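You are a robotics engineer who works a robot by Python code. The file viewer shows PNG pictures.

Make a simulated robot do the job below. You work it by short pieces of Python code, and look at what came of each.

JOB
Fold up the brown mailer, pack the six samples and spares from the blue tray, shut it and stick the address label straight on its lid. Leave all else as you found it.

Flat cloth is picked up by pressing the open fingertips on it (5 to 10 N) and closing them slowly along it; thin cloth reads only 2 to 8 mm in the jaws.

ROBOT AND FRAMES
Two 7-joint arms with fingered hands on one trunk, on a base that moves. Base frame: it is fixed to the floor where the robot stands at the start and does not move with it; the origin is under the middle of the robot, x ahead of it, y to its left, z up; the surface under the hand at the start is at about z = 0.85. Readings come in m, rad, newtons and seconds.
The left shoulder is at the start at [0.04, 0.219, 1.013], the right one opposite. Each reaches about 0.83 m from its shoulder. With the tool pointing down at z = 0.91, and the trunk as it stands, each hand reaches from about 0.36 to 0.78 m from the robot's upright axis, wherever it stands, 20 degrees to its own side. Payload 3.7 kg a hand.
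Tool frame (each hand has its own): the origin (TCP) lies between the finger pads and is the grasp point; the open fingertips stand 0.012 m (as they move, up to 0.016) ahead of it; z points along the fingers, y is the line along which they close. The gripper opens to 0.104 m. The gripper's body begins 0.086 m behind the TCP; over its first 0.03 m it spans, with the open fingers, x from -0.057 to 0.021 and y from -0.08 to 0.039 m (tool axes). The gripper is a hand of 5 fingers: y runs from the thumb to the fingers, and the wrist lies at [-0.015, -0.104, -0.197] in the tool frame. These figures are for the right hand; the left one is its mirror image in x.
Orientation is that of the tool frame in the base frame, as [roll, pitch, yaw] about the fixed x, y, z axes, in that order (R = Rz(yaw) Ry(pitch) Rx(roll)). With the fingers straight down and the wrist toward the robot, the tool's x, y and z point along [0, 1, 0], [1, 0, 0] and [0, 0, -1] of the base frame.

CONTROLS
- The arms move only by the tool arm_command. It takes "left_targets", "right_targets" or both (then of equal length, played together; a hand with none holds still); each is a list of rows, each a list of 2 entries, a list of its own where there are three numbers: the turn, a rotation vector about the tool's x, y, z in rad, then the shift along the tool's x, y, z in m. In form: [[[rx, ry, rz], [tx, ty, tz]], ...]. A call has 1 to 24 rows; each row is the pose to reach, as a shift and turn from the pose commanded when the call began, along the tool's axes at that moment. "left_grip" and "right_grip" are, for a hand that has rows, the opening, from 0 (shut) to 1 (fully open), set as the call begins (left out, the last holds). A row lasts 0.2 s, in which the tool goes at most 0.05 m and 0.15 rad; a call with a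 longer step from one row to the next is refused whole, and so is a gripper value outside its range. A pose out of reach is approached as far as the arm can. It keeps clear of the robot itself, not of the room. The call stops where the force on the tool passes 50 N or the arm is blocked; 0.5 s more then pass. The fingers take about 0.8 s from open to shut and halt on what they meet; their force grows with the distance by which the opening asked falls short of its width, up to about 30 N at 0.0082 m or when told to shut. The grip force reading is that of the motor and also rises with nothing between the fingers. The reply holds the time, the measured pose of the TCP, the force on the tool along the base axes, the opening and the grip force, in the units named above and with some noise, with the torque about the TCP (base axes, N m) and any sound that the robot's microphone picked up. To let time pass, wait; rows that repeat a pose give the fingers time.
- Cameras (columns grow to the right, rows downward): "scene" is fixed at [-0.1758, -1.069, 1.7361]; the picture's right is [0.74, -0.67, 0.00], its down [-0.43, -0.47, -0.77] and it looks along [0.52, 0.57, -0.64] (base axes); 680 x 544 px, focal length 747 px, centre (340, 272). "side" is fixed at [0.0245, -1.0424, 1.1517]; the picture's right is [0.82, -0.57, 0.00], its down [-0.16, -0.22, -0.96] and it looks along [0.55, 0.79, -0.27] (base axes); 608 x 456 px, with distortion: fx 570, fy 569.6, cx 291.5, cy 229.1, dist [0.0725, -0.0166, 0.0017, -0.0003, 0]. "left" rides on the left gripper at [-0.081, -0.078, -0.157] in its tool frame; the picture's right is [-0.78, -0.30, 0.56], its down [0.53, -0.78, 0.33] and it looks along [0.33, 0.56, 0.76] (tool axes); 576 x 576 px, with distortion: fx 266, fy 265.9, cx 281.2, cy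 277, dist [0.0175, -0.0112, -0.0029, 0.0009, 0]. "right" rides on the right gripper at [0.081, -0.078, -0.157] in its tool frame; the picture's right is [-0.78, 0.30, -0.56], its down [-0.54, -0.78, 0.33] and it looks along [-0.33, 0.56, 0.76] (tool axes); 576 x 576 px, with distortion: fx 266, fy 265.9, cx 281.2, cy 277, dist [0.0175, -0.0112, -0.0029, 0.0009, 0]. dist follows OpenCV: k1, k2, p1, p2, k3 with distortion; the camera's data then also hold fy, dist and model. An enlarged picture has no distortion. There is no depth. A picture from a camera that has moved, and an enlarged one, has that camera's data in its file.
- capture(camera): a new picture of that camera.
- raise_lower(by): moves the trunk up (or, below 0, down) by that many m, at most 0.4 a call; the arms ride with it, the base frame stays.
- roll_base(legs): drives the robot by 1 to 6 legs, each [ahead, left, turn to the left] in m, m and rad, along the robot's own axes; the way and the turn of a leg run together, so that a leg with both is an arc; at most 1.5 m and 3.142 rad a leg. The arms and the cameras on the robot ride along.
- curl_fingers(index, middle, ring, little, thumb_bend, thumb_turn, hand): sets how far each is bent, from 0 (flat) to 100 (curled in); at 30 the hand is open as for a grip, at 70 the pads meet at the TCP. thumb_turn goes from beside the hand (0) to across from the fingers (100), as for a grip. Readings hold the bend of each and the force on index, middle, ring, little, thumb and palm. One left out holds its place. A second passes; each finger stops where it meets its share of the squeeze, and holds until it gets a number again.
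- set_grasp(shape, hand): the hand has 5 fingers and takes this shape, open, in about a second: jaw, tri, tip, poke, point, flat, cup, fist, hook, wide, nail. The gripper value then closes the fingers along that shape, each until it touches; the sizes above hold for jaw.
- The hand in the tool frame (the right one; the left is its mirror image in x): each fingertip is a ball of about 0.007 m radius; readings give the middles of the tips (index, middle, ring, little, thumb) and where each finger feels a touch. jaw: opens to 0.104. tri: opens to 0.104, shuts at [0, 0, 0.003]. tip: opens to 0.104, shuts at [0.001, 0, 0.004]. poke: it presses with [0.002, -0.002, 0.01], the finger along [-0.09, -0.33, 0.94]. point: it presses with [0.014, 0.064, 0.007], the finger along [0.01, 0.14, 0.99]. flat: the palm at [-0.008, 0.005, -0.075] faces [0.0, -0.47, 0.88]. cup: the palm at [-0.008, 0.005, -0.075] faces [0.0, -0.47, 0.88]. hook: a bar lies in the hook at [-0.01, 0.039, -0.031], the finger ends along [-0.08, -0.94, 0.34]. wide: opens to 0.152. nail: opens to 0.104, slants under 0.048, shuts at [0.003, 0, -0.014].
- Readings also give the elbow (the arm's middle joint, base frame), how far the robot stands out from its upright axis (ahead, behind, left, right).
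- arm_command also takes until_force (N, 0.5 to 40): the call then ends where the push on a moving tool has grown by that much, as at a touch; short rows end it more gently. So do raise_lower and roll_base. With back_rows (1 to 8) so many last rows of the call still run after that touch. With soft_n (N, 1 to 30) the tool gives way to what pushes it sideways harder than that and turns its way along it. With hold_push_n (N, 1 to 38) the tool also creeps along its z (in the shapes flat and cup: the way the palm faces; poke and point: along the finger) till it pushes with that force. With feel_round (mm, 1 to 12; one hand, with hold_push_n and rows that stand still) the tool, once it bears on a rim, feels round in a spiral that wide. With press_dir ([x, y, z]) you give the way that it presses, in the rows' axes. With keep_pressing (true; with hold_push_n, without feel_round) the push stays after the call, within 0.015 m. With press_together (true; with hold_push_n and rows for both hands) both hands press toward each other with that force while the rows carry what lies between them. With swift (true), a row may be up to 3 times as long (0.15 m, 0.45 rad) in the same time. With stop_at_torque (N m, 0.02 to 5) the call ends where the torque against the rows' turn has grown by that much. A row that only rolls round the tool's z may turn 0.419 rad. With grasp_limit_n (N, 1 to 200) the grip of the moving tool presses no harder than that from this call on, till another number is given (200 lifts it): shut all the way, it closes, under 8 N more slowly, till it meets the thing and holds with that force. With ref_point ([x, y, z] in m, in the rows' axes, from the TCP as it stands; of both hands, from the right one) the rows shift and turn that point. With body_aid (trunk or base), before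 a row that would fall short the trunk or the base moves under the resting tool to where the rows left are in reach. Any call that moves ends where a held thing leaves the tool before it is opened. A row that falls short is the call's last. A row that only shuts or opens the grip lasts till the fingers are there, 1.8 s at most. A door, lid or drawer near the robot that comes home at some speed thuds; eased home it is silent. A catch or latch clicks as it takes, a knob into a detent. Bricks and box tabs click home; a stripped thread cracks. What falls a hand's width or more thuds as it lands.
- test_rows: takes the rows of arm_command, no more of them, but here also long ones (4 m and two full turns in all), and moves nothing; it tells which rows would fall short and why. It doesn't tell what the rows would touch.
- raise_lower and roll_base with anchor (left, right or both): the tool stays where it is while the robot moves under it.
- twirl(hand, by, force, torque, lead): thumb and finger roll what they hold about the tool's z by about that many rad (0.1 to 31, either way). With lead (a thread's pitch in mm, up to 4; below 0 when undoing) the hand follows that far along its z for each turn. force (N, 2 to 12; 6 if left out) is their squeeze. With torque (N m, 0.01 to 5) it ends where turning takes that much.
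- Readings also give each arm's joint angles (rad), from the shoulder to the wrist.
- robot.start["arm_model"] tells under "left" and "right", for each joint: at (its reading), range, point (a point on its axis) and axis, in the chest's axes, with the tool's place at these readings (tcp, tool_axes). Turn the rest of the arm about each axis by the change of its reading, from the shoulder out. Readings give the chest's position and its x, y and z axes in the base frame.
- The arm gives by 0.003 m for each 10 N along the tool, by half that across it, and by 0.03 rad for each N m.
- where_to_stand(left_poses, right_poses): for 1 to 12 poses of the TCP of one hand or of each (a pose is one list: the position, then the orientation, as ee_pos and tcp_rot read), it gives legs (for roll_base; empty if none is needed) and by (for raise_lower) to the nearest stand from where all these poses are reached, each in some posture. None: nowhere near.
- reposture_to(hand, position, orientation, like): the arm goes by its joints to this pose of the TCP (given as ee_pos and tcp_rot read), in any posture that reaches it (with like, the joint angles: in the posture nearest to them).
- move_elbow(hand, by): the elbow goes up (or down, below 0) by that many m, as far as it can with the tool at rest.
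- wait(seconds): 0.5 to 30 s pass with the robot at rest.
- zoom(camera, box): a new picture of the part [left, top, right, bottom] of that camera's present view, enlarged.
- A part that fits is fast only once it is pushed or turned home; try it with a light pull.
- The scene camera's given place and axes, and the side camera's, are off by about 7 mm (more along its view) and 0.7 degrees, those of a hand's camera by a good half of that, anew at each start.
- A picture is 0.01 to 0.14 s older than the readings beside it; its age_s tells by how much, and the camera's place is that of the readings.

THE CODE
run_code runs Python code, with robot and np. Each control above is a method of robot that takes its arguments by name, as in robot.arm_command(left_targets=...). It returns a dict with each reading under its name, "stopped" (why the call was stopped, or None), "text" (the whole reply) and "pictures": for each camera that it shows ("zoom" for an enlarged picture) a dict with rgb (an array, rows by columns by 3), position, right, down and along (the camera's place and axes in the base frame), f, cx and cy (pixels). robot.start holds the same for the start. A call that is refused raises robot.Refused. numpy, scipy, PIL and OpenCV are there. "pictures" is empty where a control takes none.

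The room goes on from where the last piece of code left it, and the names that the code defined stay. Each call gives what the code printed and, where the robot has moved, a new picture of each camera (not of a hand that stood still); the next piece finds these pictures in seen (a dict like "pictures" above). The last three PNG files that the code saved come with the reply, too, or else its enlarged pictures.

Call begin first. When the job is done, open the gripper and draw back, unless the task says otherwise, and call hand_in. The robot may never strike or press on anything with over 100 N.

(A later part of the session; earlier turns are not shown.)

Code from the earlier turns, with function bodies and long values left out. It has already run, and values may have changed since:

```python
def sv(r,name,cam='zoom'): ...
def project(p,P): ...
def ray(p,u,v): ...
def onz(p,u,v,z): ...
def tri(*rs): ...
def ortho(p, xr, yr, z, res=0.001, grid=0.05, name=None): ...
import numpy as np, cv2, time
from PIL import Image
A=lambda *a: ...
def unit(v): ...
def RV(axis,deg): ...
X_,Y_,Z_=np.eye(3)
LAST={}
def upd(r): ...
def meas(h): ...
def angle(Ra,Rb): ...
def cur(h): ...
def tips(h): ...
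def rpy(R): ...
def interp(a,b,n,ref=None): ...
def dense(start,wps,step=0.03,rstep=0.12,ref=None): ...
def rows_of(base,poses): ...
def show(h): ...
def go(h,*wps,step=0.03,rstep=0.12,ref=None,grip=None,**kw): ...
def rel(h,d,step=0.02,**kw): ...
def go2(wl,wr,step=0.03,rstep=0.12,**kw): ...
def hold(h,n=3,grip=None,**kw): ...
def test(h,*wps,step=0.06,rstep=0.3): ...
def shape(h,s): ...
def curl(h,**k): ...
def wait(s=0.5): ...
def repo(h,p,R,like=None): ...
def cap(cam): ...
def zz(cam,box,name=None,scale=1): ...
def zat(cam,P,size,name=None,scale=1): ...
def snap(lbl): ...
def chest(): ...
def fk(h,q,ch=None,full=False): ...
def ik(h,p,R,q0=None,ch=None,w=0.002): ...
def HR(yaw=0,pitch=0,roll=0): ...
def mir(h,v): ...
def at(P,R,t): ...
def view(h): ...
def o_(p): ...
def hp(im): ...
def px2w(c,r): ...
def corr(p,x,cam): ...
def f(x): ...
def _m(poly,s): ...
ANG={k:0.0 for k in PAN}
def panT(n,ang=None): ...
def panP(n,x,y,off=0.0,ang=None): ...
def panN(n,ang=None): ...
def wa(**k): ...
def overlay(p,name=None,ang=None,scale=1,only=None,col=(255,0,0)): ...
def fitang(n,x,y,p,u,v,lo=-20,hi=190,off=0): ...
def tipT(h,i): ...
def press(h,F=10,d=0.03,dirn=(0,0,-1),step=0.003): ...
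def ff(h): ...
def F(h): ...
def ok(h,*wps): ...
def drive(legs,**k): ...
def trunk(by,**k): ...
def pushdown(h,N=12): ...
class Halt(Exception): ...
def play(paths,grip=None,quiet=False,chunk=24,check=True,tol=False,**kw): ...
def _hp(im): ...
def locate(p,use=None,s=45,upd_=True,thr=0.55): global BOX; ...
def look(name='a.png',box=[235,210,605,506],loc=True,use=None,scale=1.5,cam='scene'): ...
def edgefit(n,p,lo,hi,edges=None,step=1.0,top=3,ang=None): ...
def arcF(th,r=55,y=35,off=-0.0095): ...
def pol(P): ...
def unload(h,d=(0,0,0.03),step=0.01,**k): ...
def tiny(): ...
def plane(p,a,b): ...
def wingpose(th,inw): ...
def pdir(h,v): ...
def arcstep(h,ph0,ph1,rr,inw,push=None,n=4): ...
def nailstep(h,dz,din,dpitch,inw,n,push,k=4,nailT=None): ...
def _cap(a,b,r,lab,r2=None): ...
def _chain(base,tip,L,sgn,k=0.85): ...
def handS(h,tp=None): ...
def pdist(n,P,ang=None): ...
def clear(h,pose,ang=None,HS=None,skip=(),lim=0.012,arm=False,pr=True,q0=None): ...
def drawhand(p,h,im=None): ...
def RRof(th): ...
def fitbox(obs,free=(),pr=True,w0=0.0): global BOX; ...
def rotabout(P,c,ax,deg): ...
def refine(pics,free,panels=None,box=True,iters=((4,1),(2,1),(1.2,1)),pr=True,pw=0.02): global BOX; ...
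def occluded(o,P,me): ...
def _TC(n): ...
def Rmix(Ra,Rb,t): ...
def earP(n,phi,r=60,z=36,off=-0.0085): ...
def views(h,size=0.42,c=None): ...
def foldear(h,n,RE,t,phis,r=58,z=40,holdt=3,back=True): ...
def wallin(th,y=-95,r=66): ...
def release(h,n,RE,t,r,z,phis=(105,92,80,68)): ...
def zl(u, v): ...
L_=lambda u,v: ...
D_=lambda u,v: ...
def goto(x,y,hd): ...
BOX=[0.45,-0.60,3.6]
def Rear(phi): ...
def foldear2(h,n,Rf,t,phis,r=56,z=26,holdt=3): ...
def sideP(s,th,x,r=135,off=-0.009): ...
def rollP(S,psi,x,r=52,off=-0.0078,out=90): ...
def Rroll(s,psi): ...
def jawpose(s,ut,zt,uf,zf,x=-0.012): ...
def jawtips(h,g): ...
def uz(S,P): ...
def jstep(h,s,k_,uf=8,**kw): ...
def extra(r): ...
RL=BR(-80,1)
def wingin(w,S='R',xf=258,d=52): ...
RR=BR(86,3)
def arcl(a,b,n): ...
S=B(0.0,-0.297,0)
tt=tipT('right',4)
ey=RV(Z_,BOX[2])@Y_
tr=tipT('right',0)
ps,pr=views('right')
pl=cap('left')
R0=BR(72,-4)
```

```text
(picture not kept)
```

```python
import inspect
import glob,os
fs=sorted(glob.glob('/workdir/runs/start0/lib*.py'))
print([(os.path.basename(f),os.path.getsize(f)) for f in fs])
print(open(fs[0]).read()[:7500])
```

```text
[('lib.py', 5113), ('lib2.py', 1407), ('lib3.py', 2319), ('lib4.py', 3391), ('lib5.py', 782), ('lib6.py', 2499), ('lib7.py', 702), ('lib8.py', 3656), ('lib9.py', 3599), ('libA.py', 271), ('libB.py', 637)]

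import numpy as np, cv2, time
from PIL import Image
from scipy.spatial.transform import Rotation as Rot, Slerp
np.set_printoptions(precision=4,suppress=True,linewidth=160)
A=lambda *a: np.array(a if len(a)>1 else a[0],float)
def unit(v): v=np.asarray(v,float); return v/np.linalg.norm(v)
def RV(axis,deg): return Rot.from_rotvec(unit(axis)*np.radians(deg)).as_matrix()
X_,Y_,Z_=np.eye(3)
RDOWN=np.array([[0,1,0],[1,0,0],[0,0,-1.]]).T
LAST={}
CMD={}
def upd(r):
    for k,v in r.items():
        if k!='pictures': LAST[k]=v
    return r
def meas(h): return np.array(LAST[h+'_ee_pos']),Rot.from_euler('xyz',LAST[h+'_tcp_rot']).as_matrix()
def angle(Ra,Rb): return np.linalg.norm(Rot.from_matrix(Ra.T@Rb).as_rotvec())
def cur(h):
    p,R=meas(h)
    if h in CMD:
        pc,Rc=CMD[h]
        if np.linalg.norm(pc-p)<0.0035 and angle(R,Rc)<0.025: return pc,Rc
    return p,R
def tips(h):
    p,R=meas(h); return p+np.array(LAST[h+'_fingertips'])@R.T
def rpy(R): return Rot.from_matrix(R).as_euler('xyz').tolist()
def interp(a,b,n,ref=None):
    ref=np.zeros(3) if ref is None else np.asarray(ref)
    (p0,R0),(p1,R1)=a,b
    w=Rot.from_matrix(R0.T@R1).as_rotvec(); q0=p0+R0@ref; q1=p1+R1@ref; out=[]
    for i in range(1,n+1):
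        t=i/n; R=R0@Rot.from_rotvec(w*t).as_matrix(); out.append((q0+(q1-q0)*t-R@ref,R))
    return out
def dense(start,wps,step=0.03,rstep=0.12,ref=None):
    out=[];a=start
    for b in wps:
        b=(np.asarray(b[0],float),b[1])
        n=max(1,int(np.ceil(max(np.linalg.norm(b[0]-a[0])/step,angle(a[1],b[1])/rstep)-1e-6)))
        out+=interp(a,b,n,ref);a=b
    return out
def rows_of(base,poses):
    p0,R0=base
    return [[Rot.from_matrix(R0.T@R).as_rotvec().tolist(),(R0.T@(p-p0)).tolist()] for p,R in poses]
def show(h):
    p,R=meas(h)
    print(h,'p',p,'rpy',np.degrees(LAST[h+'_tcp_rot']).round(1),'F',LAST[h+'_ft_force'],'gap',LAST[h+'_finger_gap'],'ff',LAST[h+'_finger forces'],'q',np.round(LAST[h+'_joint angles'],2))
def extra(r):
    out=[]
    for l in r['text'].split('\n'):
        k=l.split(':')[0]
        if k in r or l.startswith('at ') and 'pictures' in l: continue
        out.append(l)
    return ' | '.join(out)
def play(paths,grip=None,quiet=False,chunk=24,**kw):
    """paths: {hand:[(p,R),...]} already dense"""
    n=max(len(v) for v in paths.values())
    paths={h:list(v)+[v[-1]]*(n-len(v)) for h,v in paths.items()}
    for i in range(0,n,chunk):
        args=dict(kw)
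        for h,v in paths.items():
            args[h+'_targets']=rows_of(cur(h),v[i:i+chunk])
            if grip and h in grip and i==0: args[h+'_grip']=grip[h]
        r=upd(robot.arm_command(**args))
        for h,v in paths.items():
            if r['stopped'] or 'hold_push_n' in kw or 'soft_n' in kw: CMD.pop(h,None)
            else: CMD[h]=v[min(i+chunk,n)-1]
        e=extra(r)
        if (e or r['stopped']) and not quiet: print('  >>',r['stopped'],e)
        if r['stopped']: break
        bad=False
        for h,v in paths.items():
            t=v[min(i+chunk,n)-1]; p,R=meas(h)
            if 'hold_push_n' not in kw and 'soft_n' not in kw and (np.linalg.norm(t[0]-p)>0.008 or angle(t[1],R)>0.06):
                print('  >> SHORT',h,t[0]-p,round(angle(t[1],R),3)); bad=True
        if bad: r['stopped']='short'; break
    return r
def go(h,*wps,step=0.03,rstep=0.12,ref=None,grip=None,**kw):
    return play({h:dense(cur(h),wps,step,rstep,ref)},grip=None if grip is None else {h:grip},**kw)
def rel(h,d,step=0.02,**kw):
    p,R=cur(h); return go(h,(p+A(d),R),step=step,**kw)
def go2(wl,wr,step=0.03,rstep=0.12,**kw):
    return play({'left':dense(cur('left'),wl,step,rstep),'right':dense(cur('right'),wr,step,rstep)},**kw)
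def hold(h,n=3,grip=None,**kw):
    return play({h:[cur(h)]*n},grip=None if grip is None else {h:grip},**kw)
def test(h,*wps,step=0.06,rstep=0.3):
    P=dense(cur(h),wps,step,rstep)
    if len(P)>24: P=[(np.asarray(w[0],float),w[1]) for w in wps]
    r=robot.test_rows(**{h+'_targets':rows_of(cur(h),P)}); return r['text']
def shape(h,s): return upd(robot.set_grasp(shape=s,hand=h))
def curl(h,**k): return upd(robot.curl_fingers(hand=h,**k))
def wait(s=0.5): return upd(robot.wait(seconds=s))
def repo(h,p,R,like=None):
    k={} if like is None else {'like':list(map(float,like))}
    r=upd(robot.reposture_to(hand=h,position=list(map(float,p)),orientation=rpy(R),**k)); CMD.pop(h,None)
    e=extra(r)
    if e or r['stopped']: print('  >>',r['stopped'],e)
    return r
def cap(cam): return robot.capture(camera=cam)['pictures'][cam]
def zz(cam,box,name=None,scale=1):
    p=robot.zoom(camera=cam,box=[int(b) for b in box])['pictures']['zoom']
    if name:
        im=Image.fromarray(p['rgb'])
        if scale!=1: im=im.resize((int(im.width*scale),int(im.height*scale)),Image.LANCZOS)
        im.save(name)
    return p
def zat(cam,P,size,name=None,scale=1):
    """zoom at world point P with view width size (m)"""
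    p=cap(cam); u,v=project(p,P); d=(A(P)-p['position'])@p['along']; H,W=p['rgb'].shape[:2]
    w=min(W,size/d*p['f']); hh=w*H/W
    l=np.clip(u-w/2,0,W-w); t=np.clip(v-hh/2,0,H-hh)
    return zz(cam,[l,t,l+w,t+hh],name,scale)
at 873 s; pictures: none, as the robot has not moved
```

```python
for f in fs[1:7]:
    print('#####',os.path.basename(f)); print(open(f).read())
```

```text
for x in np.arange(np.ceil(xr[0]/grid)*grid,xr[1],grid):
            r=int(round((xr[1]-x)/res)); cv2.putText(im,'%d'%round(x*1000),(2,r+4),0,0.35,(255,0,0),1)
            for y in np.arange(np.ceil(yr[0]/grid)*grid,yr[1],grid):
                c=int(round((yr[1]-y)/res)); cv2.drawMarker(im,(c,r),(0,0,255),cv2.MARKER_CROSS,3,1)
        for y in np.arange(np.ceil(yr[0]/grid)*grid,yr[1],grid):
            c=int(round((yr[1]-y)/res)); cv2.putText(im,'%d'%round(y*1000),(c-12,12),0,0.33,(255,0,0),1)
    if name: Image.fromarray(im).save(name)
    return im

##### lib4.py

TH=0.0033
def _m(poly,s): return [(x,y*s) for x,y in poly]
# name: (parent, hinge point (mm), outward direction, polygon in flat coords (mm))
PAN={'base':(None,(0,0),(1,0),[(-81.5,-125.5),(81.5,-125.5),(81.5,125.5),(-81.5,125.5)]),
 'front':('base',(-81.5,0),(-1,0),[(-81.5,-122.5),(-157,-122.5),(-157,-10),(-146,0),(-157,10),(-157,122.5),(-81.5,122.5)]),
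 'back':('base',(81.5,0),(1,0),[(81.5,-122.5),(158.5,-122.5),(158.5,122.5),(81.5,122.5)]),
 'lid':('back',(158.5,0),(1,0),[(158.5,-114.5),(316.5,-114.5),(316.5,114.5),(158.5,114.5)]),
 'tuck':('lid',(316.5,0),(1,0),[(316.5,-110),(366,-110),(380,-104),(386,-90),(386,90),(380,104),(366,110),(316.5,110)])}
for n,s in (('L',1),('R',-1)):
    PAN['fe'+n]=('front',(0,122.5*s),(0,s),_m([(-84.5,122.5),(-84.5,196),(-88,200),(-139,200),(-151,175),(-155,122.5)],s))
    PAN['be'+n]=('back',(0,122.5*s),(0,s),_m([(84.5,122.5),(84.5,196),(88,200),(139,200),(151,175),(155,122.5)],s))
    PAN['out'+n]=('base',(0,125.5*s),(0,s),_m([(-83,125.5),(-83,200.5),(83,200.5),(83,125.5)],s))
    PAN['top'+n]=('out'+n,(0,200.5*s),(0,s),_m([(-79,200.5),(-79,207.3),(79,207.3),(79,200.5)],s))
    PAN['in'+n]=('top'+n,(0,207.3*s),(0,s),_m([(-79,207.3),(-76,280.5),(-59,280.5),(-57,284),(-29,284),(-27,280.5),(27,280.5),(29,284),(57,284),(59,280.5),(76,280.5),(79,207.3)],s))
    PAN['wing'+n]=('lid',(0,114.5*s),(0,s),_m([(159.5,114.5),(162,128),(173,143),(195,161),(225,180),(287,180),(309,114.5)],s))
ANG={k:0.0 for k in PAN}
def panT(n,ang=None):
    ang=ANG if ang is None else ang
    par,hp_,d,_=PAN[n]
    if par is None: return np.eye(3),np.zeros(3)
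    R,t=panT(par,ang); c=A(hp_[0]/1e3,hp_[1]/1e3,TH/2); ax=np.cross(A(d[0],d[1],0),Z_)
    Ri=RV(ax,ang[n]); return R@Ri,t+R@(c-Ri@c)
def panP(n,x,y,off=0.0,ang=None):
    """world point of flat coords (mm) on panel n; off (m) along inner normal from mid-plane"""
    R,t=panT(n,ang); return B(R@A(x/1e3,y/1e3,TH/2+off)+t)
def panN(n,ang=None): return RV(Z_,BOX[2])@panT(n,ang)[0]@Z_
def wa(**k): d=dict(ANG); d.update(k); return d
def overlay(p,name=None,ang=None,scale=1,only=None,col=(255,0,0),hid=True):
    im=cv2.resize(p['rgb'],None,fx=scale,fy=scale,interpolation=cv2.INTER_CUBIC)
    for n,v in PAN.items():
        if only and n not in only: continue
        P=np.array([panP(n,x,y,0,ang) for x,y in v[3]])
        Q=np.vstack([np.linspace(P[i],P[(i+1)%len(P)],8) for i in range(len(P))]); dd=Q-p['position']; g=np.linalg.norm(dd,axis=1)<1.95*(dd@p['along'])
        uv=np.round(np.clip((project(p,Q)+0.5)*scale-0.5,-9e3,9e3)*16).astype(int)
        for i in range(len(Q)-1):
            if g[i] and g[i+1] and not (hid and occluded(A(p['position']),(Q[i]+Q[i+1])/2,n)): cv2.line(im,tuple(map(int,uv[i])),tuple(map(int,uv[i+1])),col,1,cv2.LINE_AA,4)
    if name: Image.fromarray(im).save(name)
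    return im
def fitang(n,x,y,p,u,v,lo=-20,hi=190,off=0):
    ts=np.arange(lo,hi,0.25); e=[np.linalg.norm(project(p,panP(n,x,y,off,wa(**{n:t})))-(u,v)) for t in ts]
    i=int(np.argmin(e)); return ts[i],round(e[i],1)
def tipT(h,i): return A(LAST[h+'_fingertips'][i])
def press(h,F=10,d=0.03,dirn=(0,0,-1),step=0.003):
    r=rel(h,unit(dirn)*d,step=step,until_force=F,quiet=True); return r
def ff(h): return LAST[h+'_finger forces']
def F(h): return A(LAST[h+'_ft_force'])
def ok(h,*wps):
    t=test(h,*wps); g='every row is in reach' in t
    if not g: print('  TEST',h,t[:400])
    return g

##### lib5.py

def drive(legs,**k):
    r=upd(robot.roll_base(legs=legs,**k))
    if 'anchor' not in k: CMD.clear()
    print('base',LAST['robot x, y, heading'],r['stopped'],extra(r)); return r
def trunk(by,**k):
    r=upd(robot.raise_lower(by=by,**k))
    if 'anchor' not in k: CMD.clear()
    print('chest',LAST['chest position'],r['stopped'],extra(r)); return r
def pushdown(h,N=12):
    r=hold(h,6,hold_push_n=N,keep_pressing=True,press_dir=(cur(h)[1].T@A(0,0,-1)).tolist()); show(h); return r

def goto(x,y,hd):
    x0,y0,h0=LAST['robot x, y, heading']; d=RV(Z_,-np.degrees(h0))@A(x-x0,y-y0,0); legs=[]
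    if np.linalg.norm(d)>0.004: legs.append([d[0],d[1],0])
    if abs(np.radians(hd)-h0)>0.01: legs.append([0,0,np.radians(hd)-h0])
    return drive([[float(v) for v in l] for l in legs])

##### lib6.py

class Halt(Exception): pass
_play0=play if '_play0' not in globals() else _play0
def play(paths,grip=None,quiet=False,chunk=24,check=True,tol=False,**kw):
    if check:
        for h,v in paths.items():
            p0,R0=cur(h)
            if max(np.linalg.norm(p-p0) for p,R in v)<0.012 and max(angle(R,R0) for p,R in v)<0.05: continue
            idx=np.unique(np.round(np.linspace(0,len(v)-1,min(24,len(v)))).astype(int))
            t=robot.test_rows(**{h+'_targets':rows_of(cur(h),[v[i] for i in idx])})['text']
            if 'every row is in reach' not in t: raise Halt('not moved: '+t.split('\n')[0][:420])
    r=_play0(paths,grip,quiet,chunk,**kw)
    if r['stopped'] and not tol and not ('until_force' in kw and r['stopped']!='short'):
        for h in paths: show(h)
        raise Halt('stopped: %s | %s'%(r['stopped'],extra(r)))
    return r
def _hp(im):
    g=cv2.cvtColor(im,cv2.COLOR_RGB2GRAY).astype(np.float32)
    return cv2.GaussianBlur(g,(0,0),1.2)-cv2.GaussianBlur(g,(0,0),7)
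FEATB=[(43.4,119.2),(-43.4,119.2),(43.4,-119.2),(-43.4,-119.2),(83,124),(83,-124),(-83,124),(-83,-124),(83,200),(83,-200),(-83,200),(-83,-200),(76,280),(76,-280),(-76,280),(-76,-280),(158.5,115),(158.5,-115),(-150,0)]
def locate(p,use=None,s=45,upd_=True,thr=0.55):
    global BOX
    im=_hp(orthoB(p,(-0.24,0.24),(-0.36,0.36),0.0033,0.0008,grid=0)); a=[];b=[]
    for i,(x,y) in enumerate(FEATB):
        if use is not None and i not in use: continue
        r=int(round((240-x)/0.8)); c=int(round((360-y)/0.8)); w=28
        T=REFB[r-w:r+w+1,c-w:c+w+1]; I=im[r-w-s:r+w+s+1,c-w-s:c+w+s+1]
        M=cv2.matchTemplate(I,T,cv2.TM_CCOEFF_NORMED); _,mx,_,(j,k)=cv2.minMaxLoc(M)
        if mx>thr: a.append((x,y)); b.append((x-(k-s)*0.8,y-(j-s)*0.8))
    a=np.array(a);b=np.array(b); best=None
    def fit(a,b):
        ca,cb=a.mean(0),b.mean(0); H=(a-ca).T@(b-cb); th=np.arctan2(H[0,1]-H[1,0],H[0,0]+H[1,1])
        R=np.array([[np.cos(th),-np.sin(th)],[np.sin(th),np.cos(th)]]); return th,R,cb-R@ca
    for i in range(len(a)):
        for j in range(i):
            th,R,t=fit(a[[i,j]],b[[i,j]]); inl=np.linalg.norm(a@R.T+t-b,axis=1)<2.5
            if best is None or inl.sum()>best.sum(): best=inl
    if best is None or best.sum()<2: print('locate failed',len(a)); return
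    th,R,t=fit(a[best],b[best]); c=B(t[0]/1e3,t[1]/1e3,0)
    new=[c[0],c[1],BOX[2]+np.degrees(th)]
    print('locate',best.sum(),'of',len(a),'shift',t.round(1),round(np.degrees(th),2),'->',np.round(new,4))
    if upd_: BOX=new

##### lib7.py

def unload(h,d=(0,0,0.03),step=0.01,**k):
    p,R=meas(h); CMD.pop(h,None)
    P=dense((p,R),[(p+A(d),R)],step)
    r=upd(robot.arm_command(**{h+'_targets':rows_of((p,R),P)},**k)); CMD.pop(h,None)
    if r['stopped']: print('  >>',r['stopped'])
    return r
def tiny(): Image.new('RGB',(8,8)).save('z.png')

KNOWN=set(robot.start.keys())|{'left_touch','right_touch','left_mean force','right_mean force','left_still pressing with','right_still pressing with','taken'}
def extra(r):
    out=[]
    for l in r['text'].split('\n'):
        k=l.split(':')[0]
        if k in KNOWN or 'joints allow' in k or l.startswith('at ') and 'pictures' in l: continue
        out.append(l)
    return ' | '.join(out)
at 873 s; pictures: none, as the robot has not moved
```

```python
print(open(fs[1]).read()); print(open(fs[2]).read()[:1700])
ps=zat('scene',B(0,0,0.06),0.75); pl=cap('left'); pr_=cap('right'); pd=zat('side',B(0,0,0.06),0.7)
refine([ps,pl,pr_,pd],['front','back','lid'],iters=((8,1),(5,1),(3,1),(1.5,1)))
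overlay(ps,'a.png'); 
Image.fromarray(np.hstack([overlay(pl),overlay(pr_)])).save('b.png'); overlay(pd,'c.png')
show('left');show('right'); print(toB(tips('left'))*1000, toB(tips('right'))*1000)
```

```text
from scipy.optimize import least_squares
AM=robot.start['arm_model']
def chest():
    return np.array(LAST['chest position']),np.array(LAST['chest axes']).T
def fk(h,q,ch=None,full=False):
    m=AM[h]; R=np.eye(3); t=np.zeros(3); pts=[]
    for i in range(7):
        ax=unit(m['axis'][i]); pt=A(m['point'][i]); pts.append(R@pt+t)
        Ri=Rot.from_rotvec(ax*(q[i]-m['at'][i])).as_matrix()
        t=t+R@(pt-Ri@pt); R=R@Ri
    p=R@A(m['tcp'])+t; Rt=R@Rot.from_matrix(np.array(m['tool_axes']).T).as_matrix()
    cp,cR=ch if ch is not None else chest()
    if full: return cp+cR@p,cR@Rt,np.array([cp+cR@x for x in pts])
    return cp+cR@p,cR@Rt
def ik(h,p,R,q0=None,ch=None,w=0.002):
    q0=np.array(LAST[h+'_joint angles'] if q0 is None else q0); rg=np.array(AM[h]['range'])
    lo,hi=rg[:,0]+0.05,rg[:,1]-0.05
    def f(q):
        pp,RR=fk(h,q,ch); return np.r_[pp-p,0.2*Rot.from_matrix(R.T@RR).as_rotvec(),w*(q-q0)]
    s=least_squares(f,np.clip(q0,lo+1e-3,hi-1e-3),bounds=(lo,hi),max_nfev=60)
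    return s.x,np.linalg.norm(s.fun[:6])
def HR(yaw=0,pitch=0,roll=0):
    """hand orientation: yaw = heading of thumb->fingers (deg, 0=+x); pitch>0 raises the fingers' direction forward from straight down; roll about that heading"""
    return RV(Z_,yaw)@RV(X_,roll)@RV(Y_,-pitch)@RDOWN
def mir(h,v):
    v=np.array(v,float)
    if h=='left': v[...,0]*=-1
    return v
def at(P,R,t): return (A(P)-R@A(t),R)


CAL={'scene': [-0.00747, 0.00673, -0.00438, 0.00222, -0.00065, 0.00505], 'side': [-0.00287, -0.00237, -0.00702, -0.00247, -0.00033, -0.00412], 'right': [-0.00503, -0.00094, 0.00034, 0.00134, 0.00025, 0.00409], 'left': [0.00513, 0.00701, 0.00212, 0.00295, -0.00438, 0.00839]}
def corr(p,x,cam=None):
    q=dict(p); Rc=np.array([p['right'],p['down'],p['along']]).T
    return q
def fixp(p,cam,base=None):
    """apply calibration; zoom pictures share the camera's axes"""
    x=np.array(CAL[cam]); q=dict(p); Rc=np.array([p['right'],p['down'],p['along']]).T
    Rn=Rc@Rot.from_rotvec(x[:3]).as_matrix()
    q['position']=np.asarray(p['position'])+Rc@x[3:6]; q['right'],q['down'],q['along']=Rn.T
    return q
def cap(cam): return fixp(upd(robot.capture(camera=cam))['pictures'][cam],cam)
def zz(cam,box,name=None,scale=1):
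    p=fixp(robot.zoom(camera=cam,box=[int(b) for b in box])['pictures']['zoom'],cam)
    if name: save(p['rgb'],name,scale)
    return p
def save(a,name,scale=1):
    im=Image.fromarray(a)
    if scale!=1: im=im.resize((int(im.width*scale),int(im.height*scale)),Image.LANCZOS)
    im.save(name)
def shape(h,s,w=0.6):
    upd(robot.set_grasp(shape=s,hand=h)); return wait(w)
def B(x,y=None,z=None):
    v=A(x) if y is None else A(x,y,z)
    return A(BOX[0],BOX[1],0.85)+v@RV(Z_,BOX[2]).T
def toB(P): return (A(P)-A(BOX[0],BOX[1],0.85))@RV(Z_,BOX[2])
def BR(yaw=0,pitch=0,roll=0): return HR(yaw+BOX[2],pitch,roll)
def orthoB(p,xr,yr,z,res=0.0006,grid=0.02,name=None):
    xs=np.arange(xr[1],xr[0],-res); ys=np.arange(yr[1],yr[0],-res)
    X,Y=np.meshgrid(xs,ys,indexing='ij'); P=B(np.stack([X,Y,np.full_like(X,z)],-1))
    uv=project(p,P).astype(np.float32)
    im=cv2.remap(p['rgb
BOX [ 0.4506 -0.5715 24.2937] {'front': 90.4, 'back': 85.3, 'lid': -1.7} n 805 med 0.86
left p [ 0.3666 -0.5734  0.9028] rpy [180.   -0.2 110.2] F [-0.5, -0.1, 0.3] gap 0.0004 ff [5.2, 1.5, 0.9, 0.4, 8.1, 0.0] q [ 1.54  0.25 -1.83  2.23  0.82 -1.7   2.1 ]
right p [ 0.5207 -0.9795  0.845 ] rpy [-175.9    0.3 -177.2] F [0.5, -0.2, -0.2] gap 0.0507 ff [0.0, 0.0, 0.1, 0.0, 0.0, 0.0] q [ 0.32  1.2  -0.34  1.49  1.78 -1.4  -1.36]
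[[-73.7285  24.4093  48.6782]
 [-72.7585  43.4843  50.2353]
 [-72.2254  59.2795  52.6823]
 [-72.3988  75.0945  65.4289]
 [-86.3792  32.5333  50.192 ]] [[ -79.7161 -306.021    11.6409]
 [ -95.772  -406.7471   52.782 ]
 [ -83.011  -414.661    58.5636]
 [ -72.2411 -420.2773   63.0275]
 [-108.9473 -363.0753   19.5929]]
at 873 s; pictures: a.png, b.png, c.png
```

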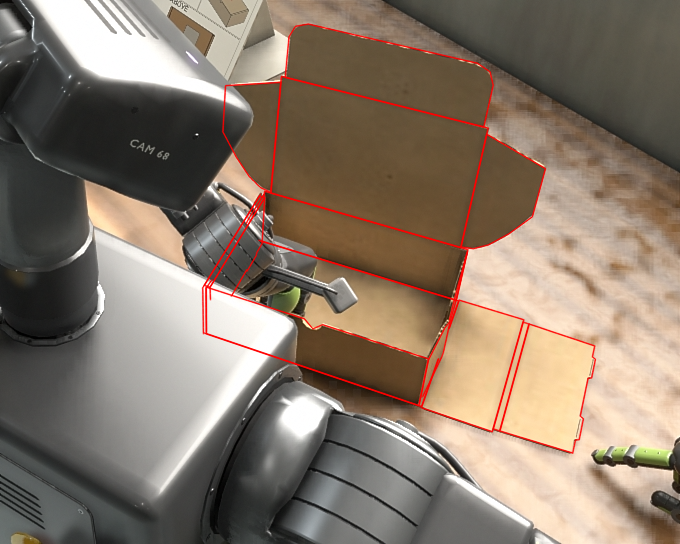

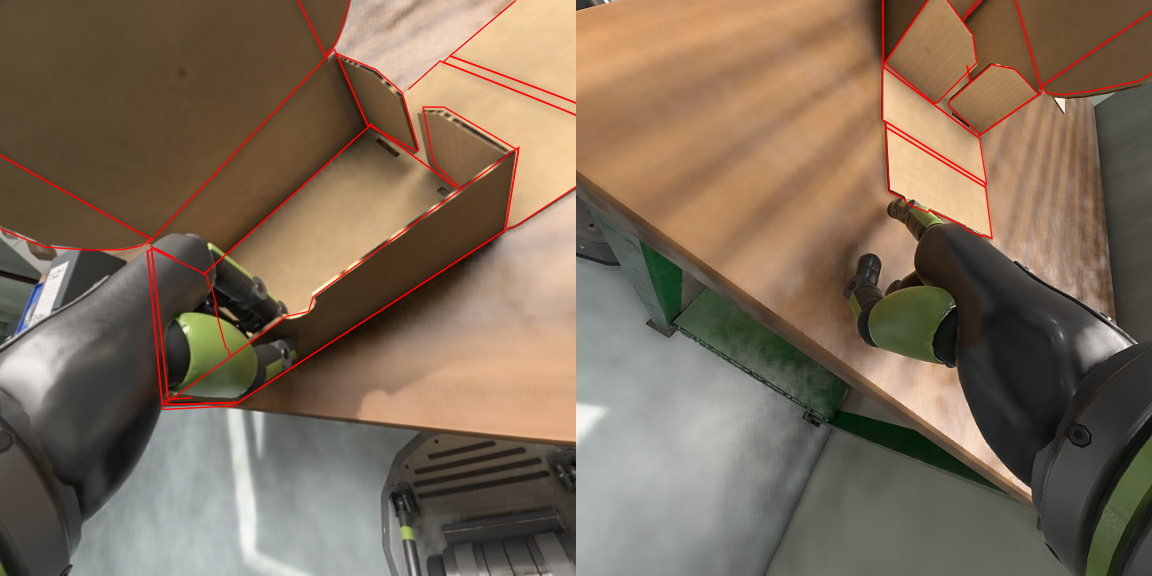

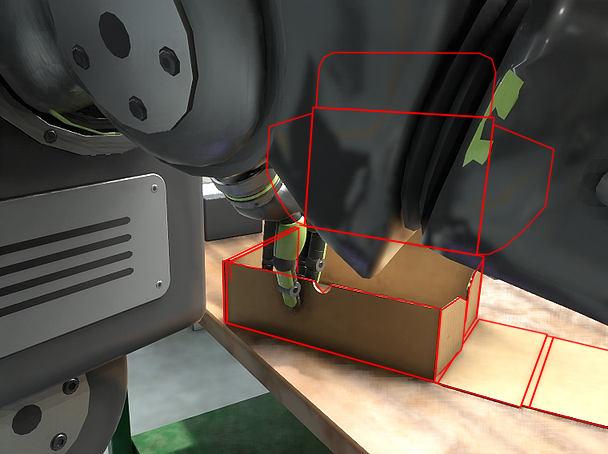

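```python
tr=tipT('right',0); print(tr)
R0=BR(72,-4)
go('right',at(B(-0.06,-0.305,0.012),R0,tr),step=0.01)
pL,RLp=cur('left'); cB=B(0.0815,0,0); axB=RV(Z_,BOX[2])@Y_
P_=[(rotabout(pL,cB,axB,a),RV(axB,a)@RLp) for a in (3,6,9,12)]
print([toB(p[0]) for p in P_])
q=go('left',*P_,step=0.005,rstep=0.03); show('left')
zat('scene',B(0,-0.1,0.06),0.7,'a.png'); zat('right',B(0,-0.24,0.01),0.35,'b.png'); zat('side',B(0,-0.1,0.05),0.6,'c.png')
```

```text
[ 0.012   0.0956 -0.0236]
[array([-0.0746,  0.0317,  0.0603]), array([-0.0712,  0.0317,  0.0683]), array([-0.0674,  0.0317,  0.0762]), array([-0.0632,  0.0317,  0.0839])]
left p [ 0.3801 -0.5674  0.9343] rpy [-167.9    0.6  110.2] F [0.1, 0.4, -0.3] gap 0.0004 ff [5.4, 1.8, 0.7, 0.1, 8.0, 0.0] q [ 1.6   0.35 -1.68  2.11  1.12 -1.58  1.87]
at 876 s; pictures: scene, right, left, side, a.png, b.png, c.png
```

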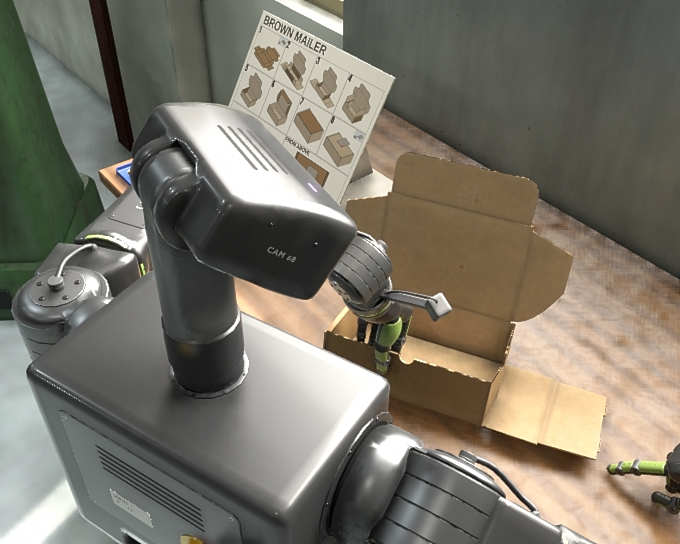

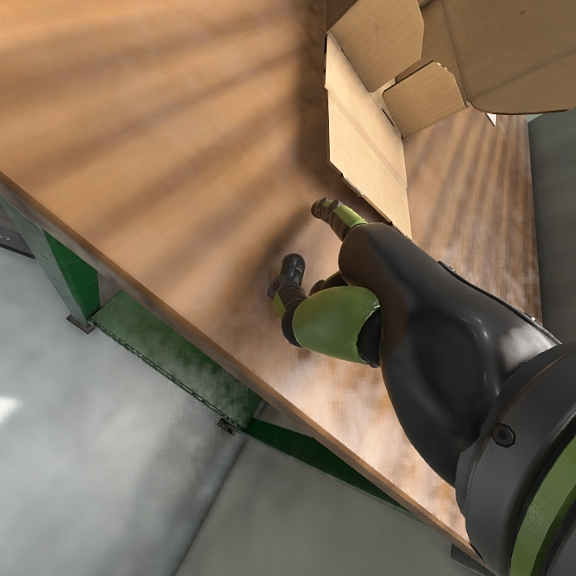

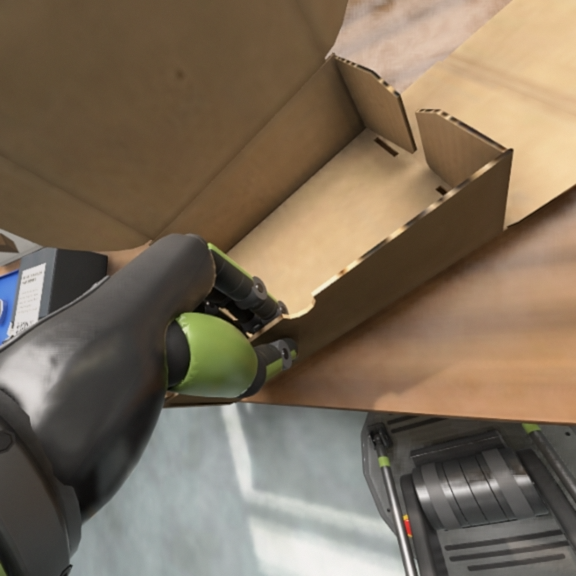

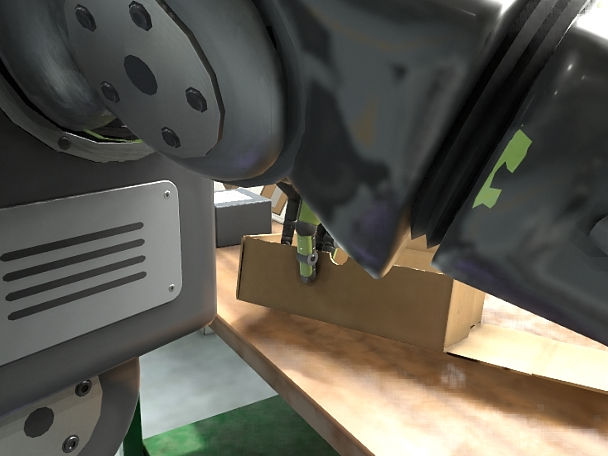

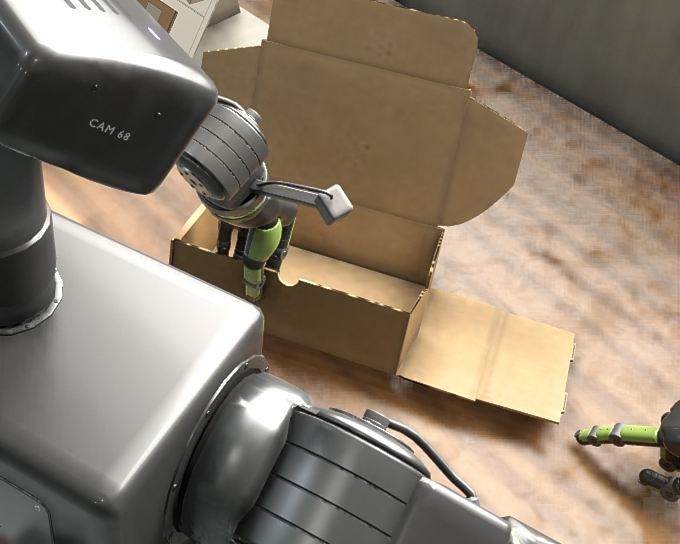

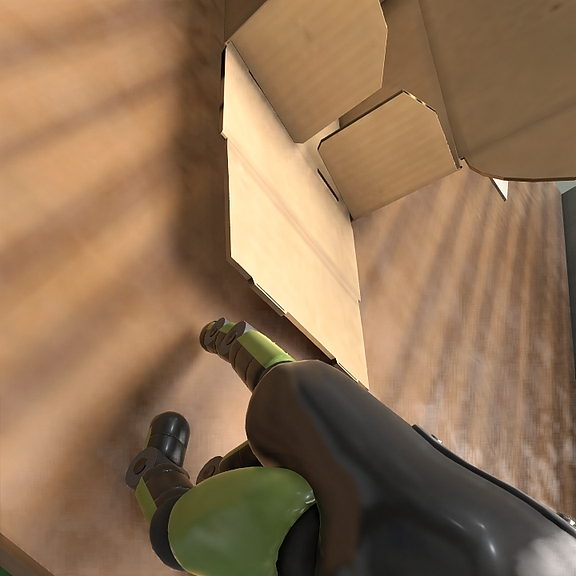

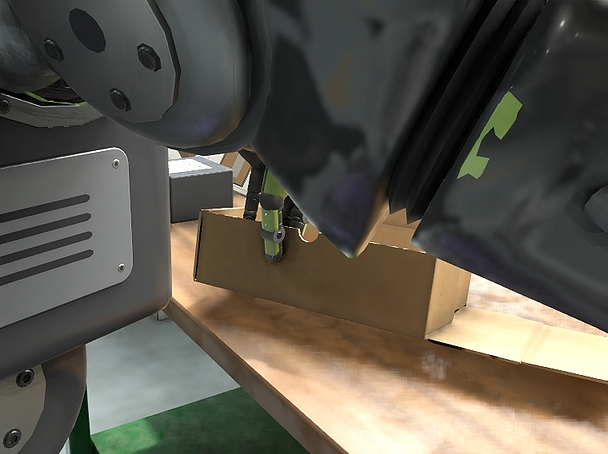

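```python
q=go('right',at(B(-0.055,-0.29,0.011),R0,tr),at(B(-0.05,-0.262,0.011),R0,tr),step=0.005,until_force=3); show('right'); print(q['stopped'],toB(tips('right'))[0])
zat('scene',B(0,-0.2,0.03),0.45,'a.png'); zat('right',B(-0.04,-0.24,0.01),0.25,'b.png')
```

```text
right p [ 0.5352 -0.9282  0.8444] rpy [-175.8   -0.2 -173.7] F [0.7, -0.7, 0.0] gap 0.0513 ff [0.5, 0.0, 0.0, 0.1, 0.0, 0.0] q [ 0.48  1.06 -0.42  1.48  1.67 -1.48 -1.3 ]
None [-0.0509 -0.2626  0.0131]
at 879 s; pictures: scene, right, side, a.png, b.png
```

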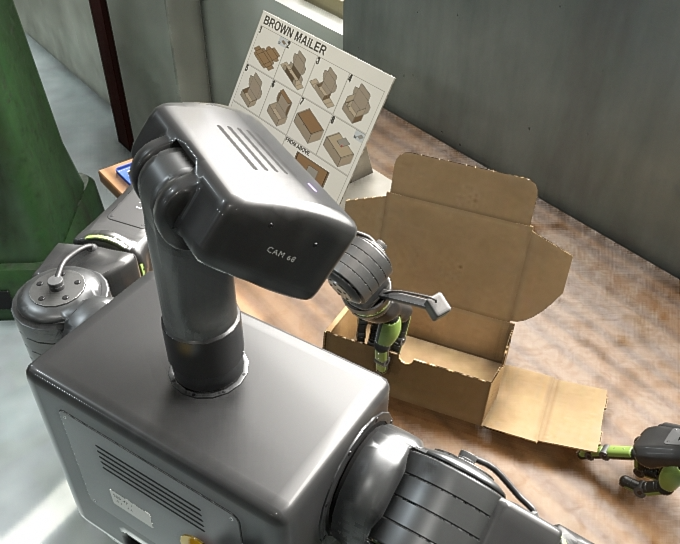

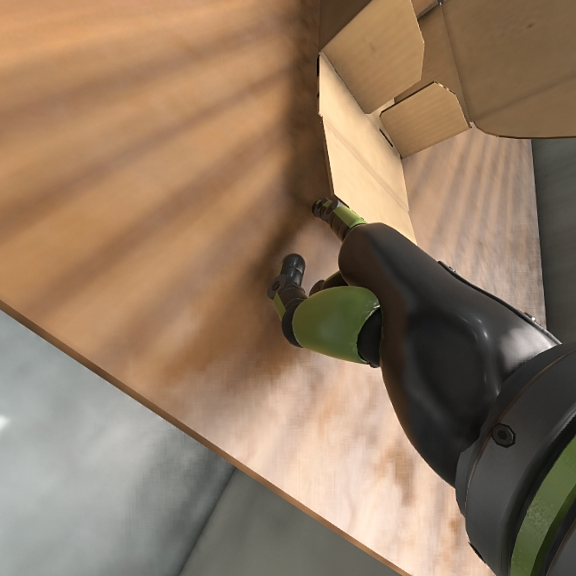

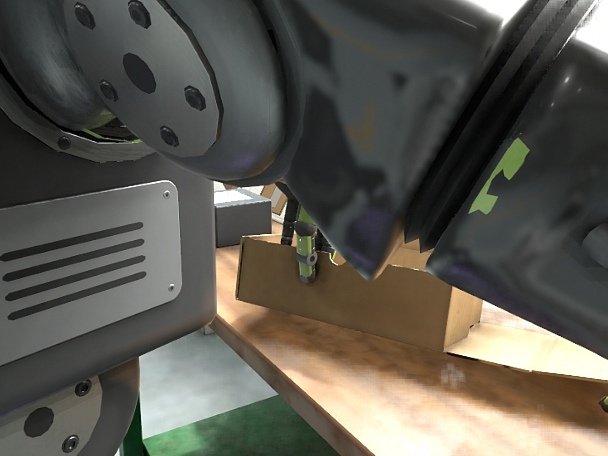

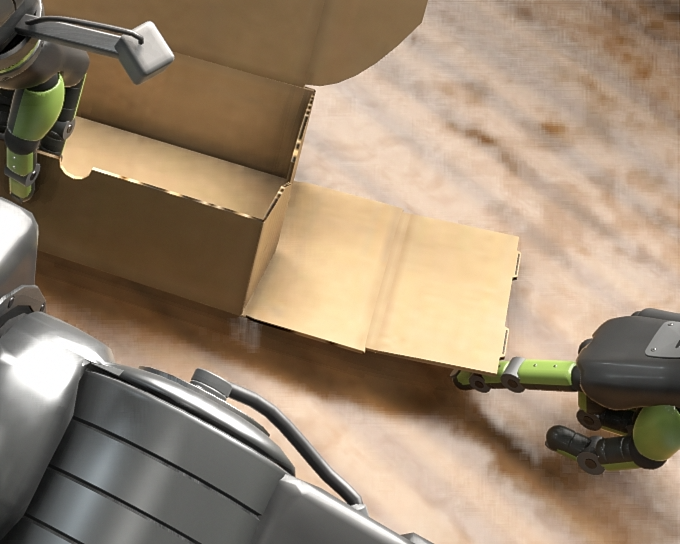

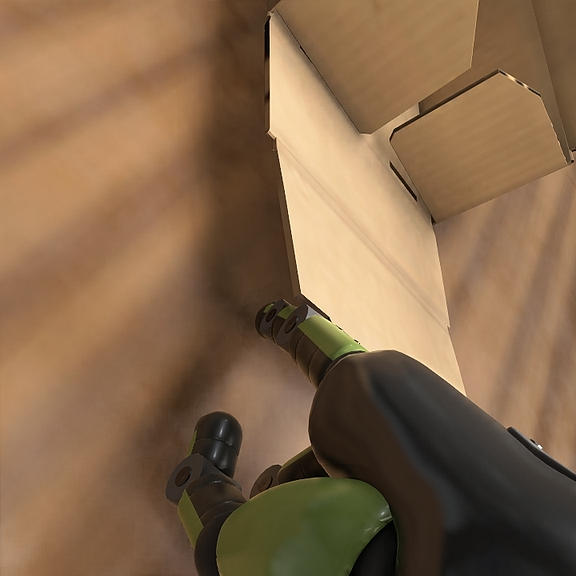

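```python
P_=[(rotabout(pL,cB,axB,a),RV(axB,a)@RLp) for a in (9,6,3,0)]
q=go('left',*P_,step=0.005,rstep=0.03,until_force=6); show('left'); show('right'); print(q['stopped'])
ps=zat('scene',B(0,-0.1,0.06),0.6); pl=cap('left'); pr_=cap('right'); pd=zat('side',B(0,0,0.06),0.7)
ANG['outR']=8
refine([ps,pl,pr_,pd],['front','back','lid','outR'],iters=((5,1),(3,1),(1.5,1)))
overlay(ps,'a.png'); overlay(pd,'b.png')
```

```text
left p [ 0.3665 -0.5745  0.9028] rpy [179.8  -0.2 110.1] F [0.2, 1.0, -0.2] gap 0.0004 ff [5.9, 2.0, 0.3, 0.1, 7.9, 0.0] q [ 1.54  0.25 -1.83  2.23  0.82 -1.71  2.1 ]
right p [ 0.5352 -0.9285  0.8445] rpy [-175.8   -0.2 -173.7] F [0.4, 0.0, -0.5] gap 0.0554 ff [0.7, 0.0, 0.0, 0.0, 0.0, 0.0] q [ 0.48  1.06 -0.42  1.48  1.67 -1.48 -1.3 ]
None
BOX [ 0.4517 -0.5691 25.6351] {'front': 89.7, 'back': 85.6, 'lid': -3.2, 'outR': 9.6} n 775 med 0.81
at 881 s; pictures: scene, right, left, side, a.png, b.png
```

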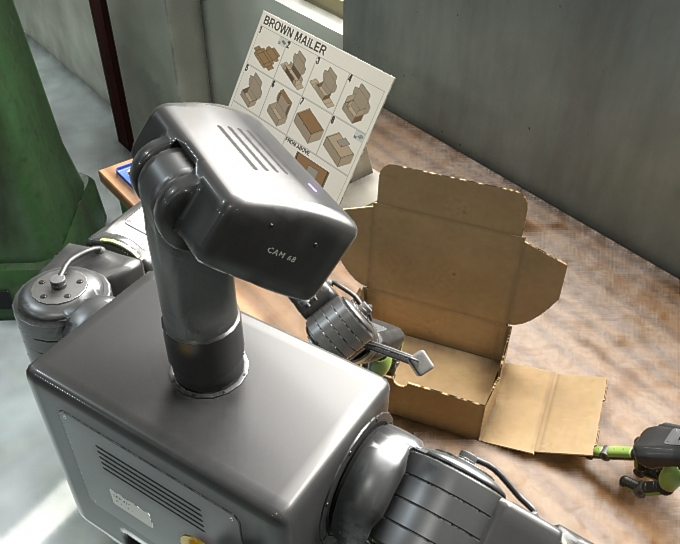

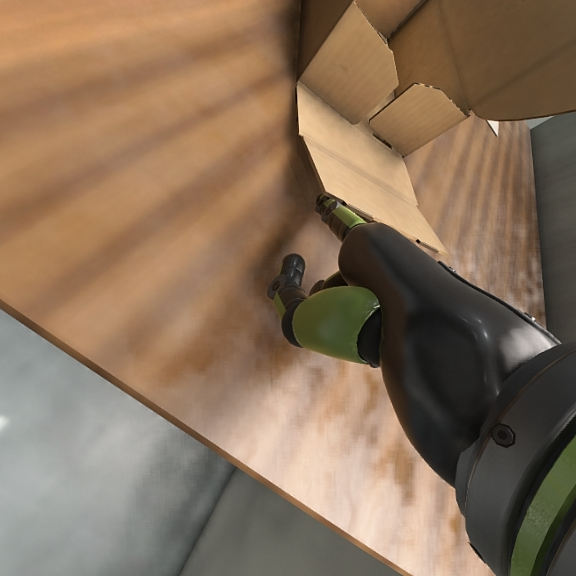

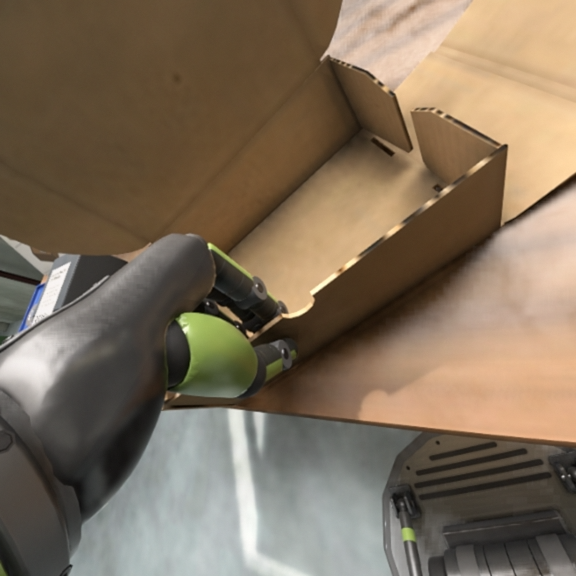

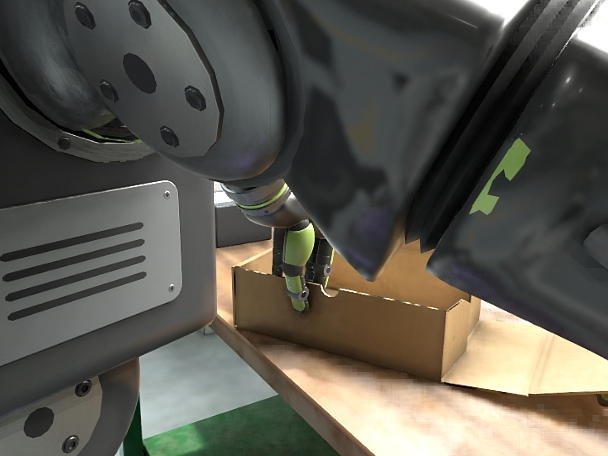

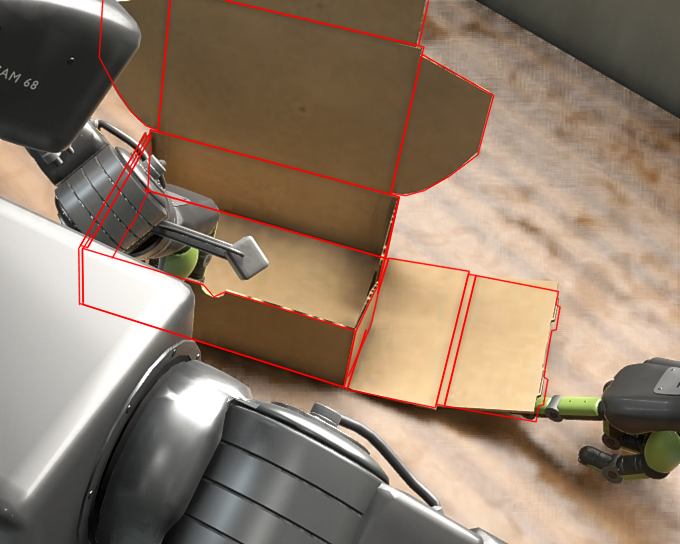

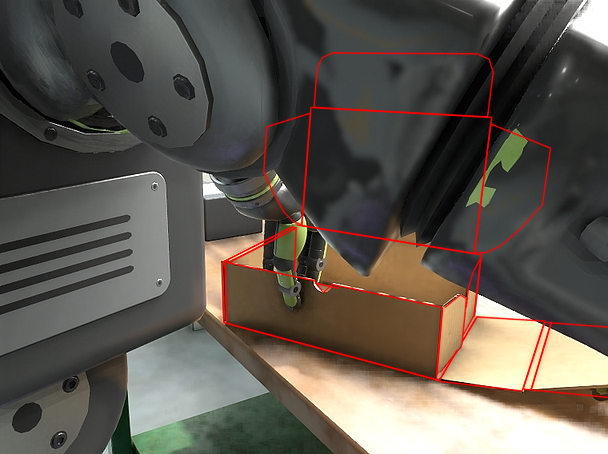

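```python
hold('left',4,grip=0.3,grasp_limit_n=200)
rel('left',(0,0,0.06),step=0.015,until_force=4)
RL=BR(-80,1)
wps=[(B(-0.07,0.035,0.125),BR(-40,0)),(B(-0.03,0.035,0.125),RL)]
for w in wps: clear('left',w,arm=True,lim=0.03)
go('left',*wps,step=0.02,rstep=0.12); hold('left',4,grip=1.0)
for z in (0.1,0.06,0.02): clear('left',(B(-0.012,0.035,z),RL),arm=True,lim=0.02)
for t in (60,80,100,120): clear('left',(B(-0.012,0.035,0.017),RL),ang=wa(outR=90,topR=t*0.7,inR=t*0.3),lim=0.02)
ps=zat('scene',B(0,-0.1,0.06),0.6); pl=cap('left'); pr_=cap('right'); pd=zat('side',B(0,0,0.06),0.7)
refine([ps,pl,pr_,pd],['front','back','lid','outR'],iters=((5,1),(3,1),(1.5,1)))
overlay(ps,'a.png'); overlay(pl,'b.png')
```

```text
[] ikerr 0.0000 q [ 1.69  0.52 -1.7   2.31  0.96 -1.29  1.39]
[] ikerr 0.0001 q [ 1.44  0.67 -1.44  2.04  1.4  -1.01  0.16]
[] ikerr 0.0000 q [ 1.64  0.65 -1.74  1.96  1.49 -0.77  0.13]
[(2, 'inL', 'thumb'), (4, 'topL', 'thumb'), (8, 'feL', 'thumb'), (9, 'outL', 'thumb')] ikerr 0.0000 q [ 1.56  0.64 -1.79  1.94  1.39 -0.71  0.14]
[(2, 'inL', 'thumb'), (6, 'feL', 'thumb'), (7, 'base', 'thumb_tip'), (8, 'topL', 'thenar'), (9, 'outL', 'thumb'), (11, 'table', 'thumb_tip')] ikerr 0.0000 q [ 1.48  0.62 -1.82  1.9   1.3  -0.65  0.15]
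[(2, 'inL', 'thumb'), (4, 'base', 'thumb_tip'), (6, 'feL', 'thumb'), (8, 'table', 'thumb_tip'), (8, 'topL', 'thenar'), (9, 'outL', 'thumb')] 
[(2, 'inL', 'thumb'), (4, 'base', 'thumb_tip'), (6, 'feL', 'thumb'), (8, 'table', 'thumb_tip'), (8, 'topL', 'thenar'), (9, 'outL', 'thumb')] 
[(2, 'inL', 'thumb'), (4, 'base', 'thumb_tip'), (6, 'feL', 'thumb'), (8, 'table', 'thumb_tip'), (8, 'topL', 'thenar'), (9, 'outL', 'thumb'), (11, 'inR', 'middle')] 
[(2, 'inL', 'thumb'), (4, 'base', 'thumb_tip'), (6, 'feL', 'thumb'), (8, 'table', 'thumb_tip'), (8, 'topL', 'thenar'), (9, 'outL', 'thumb'), (17, 'inR', 'index')] 
BOX [ 0.451  -0.5668 25.4792] {'front': 93.5, 'back': 80.9, 'lid': 5.1, 'outR': 7.9} n 459 med 1.13
at 896 s; pictures: scene, right, left, side, a.png, b.png
```

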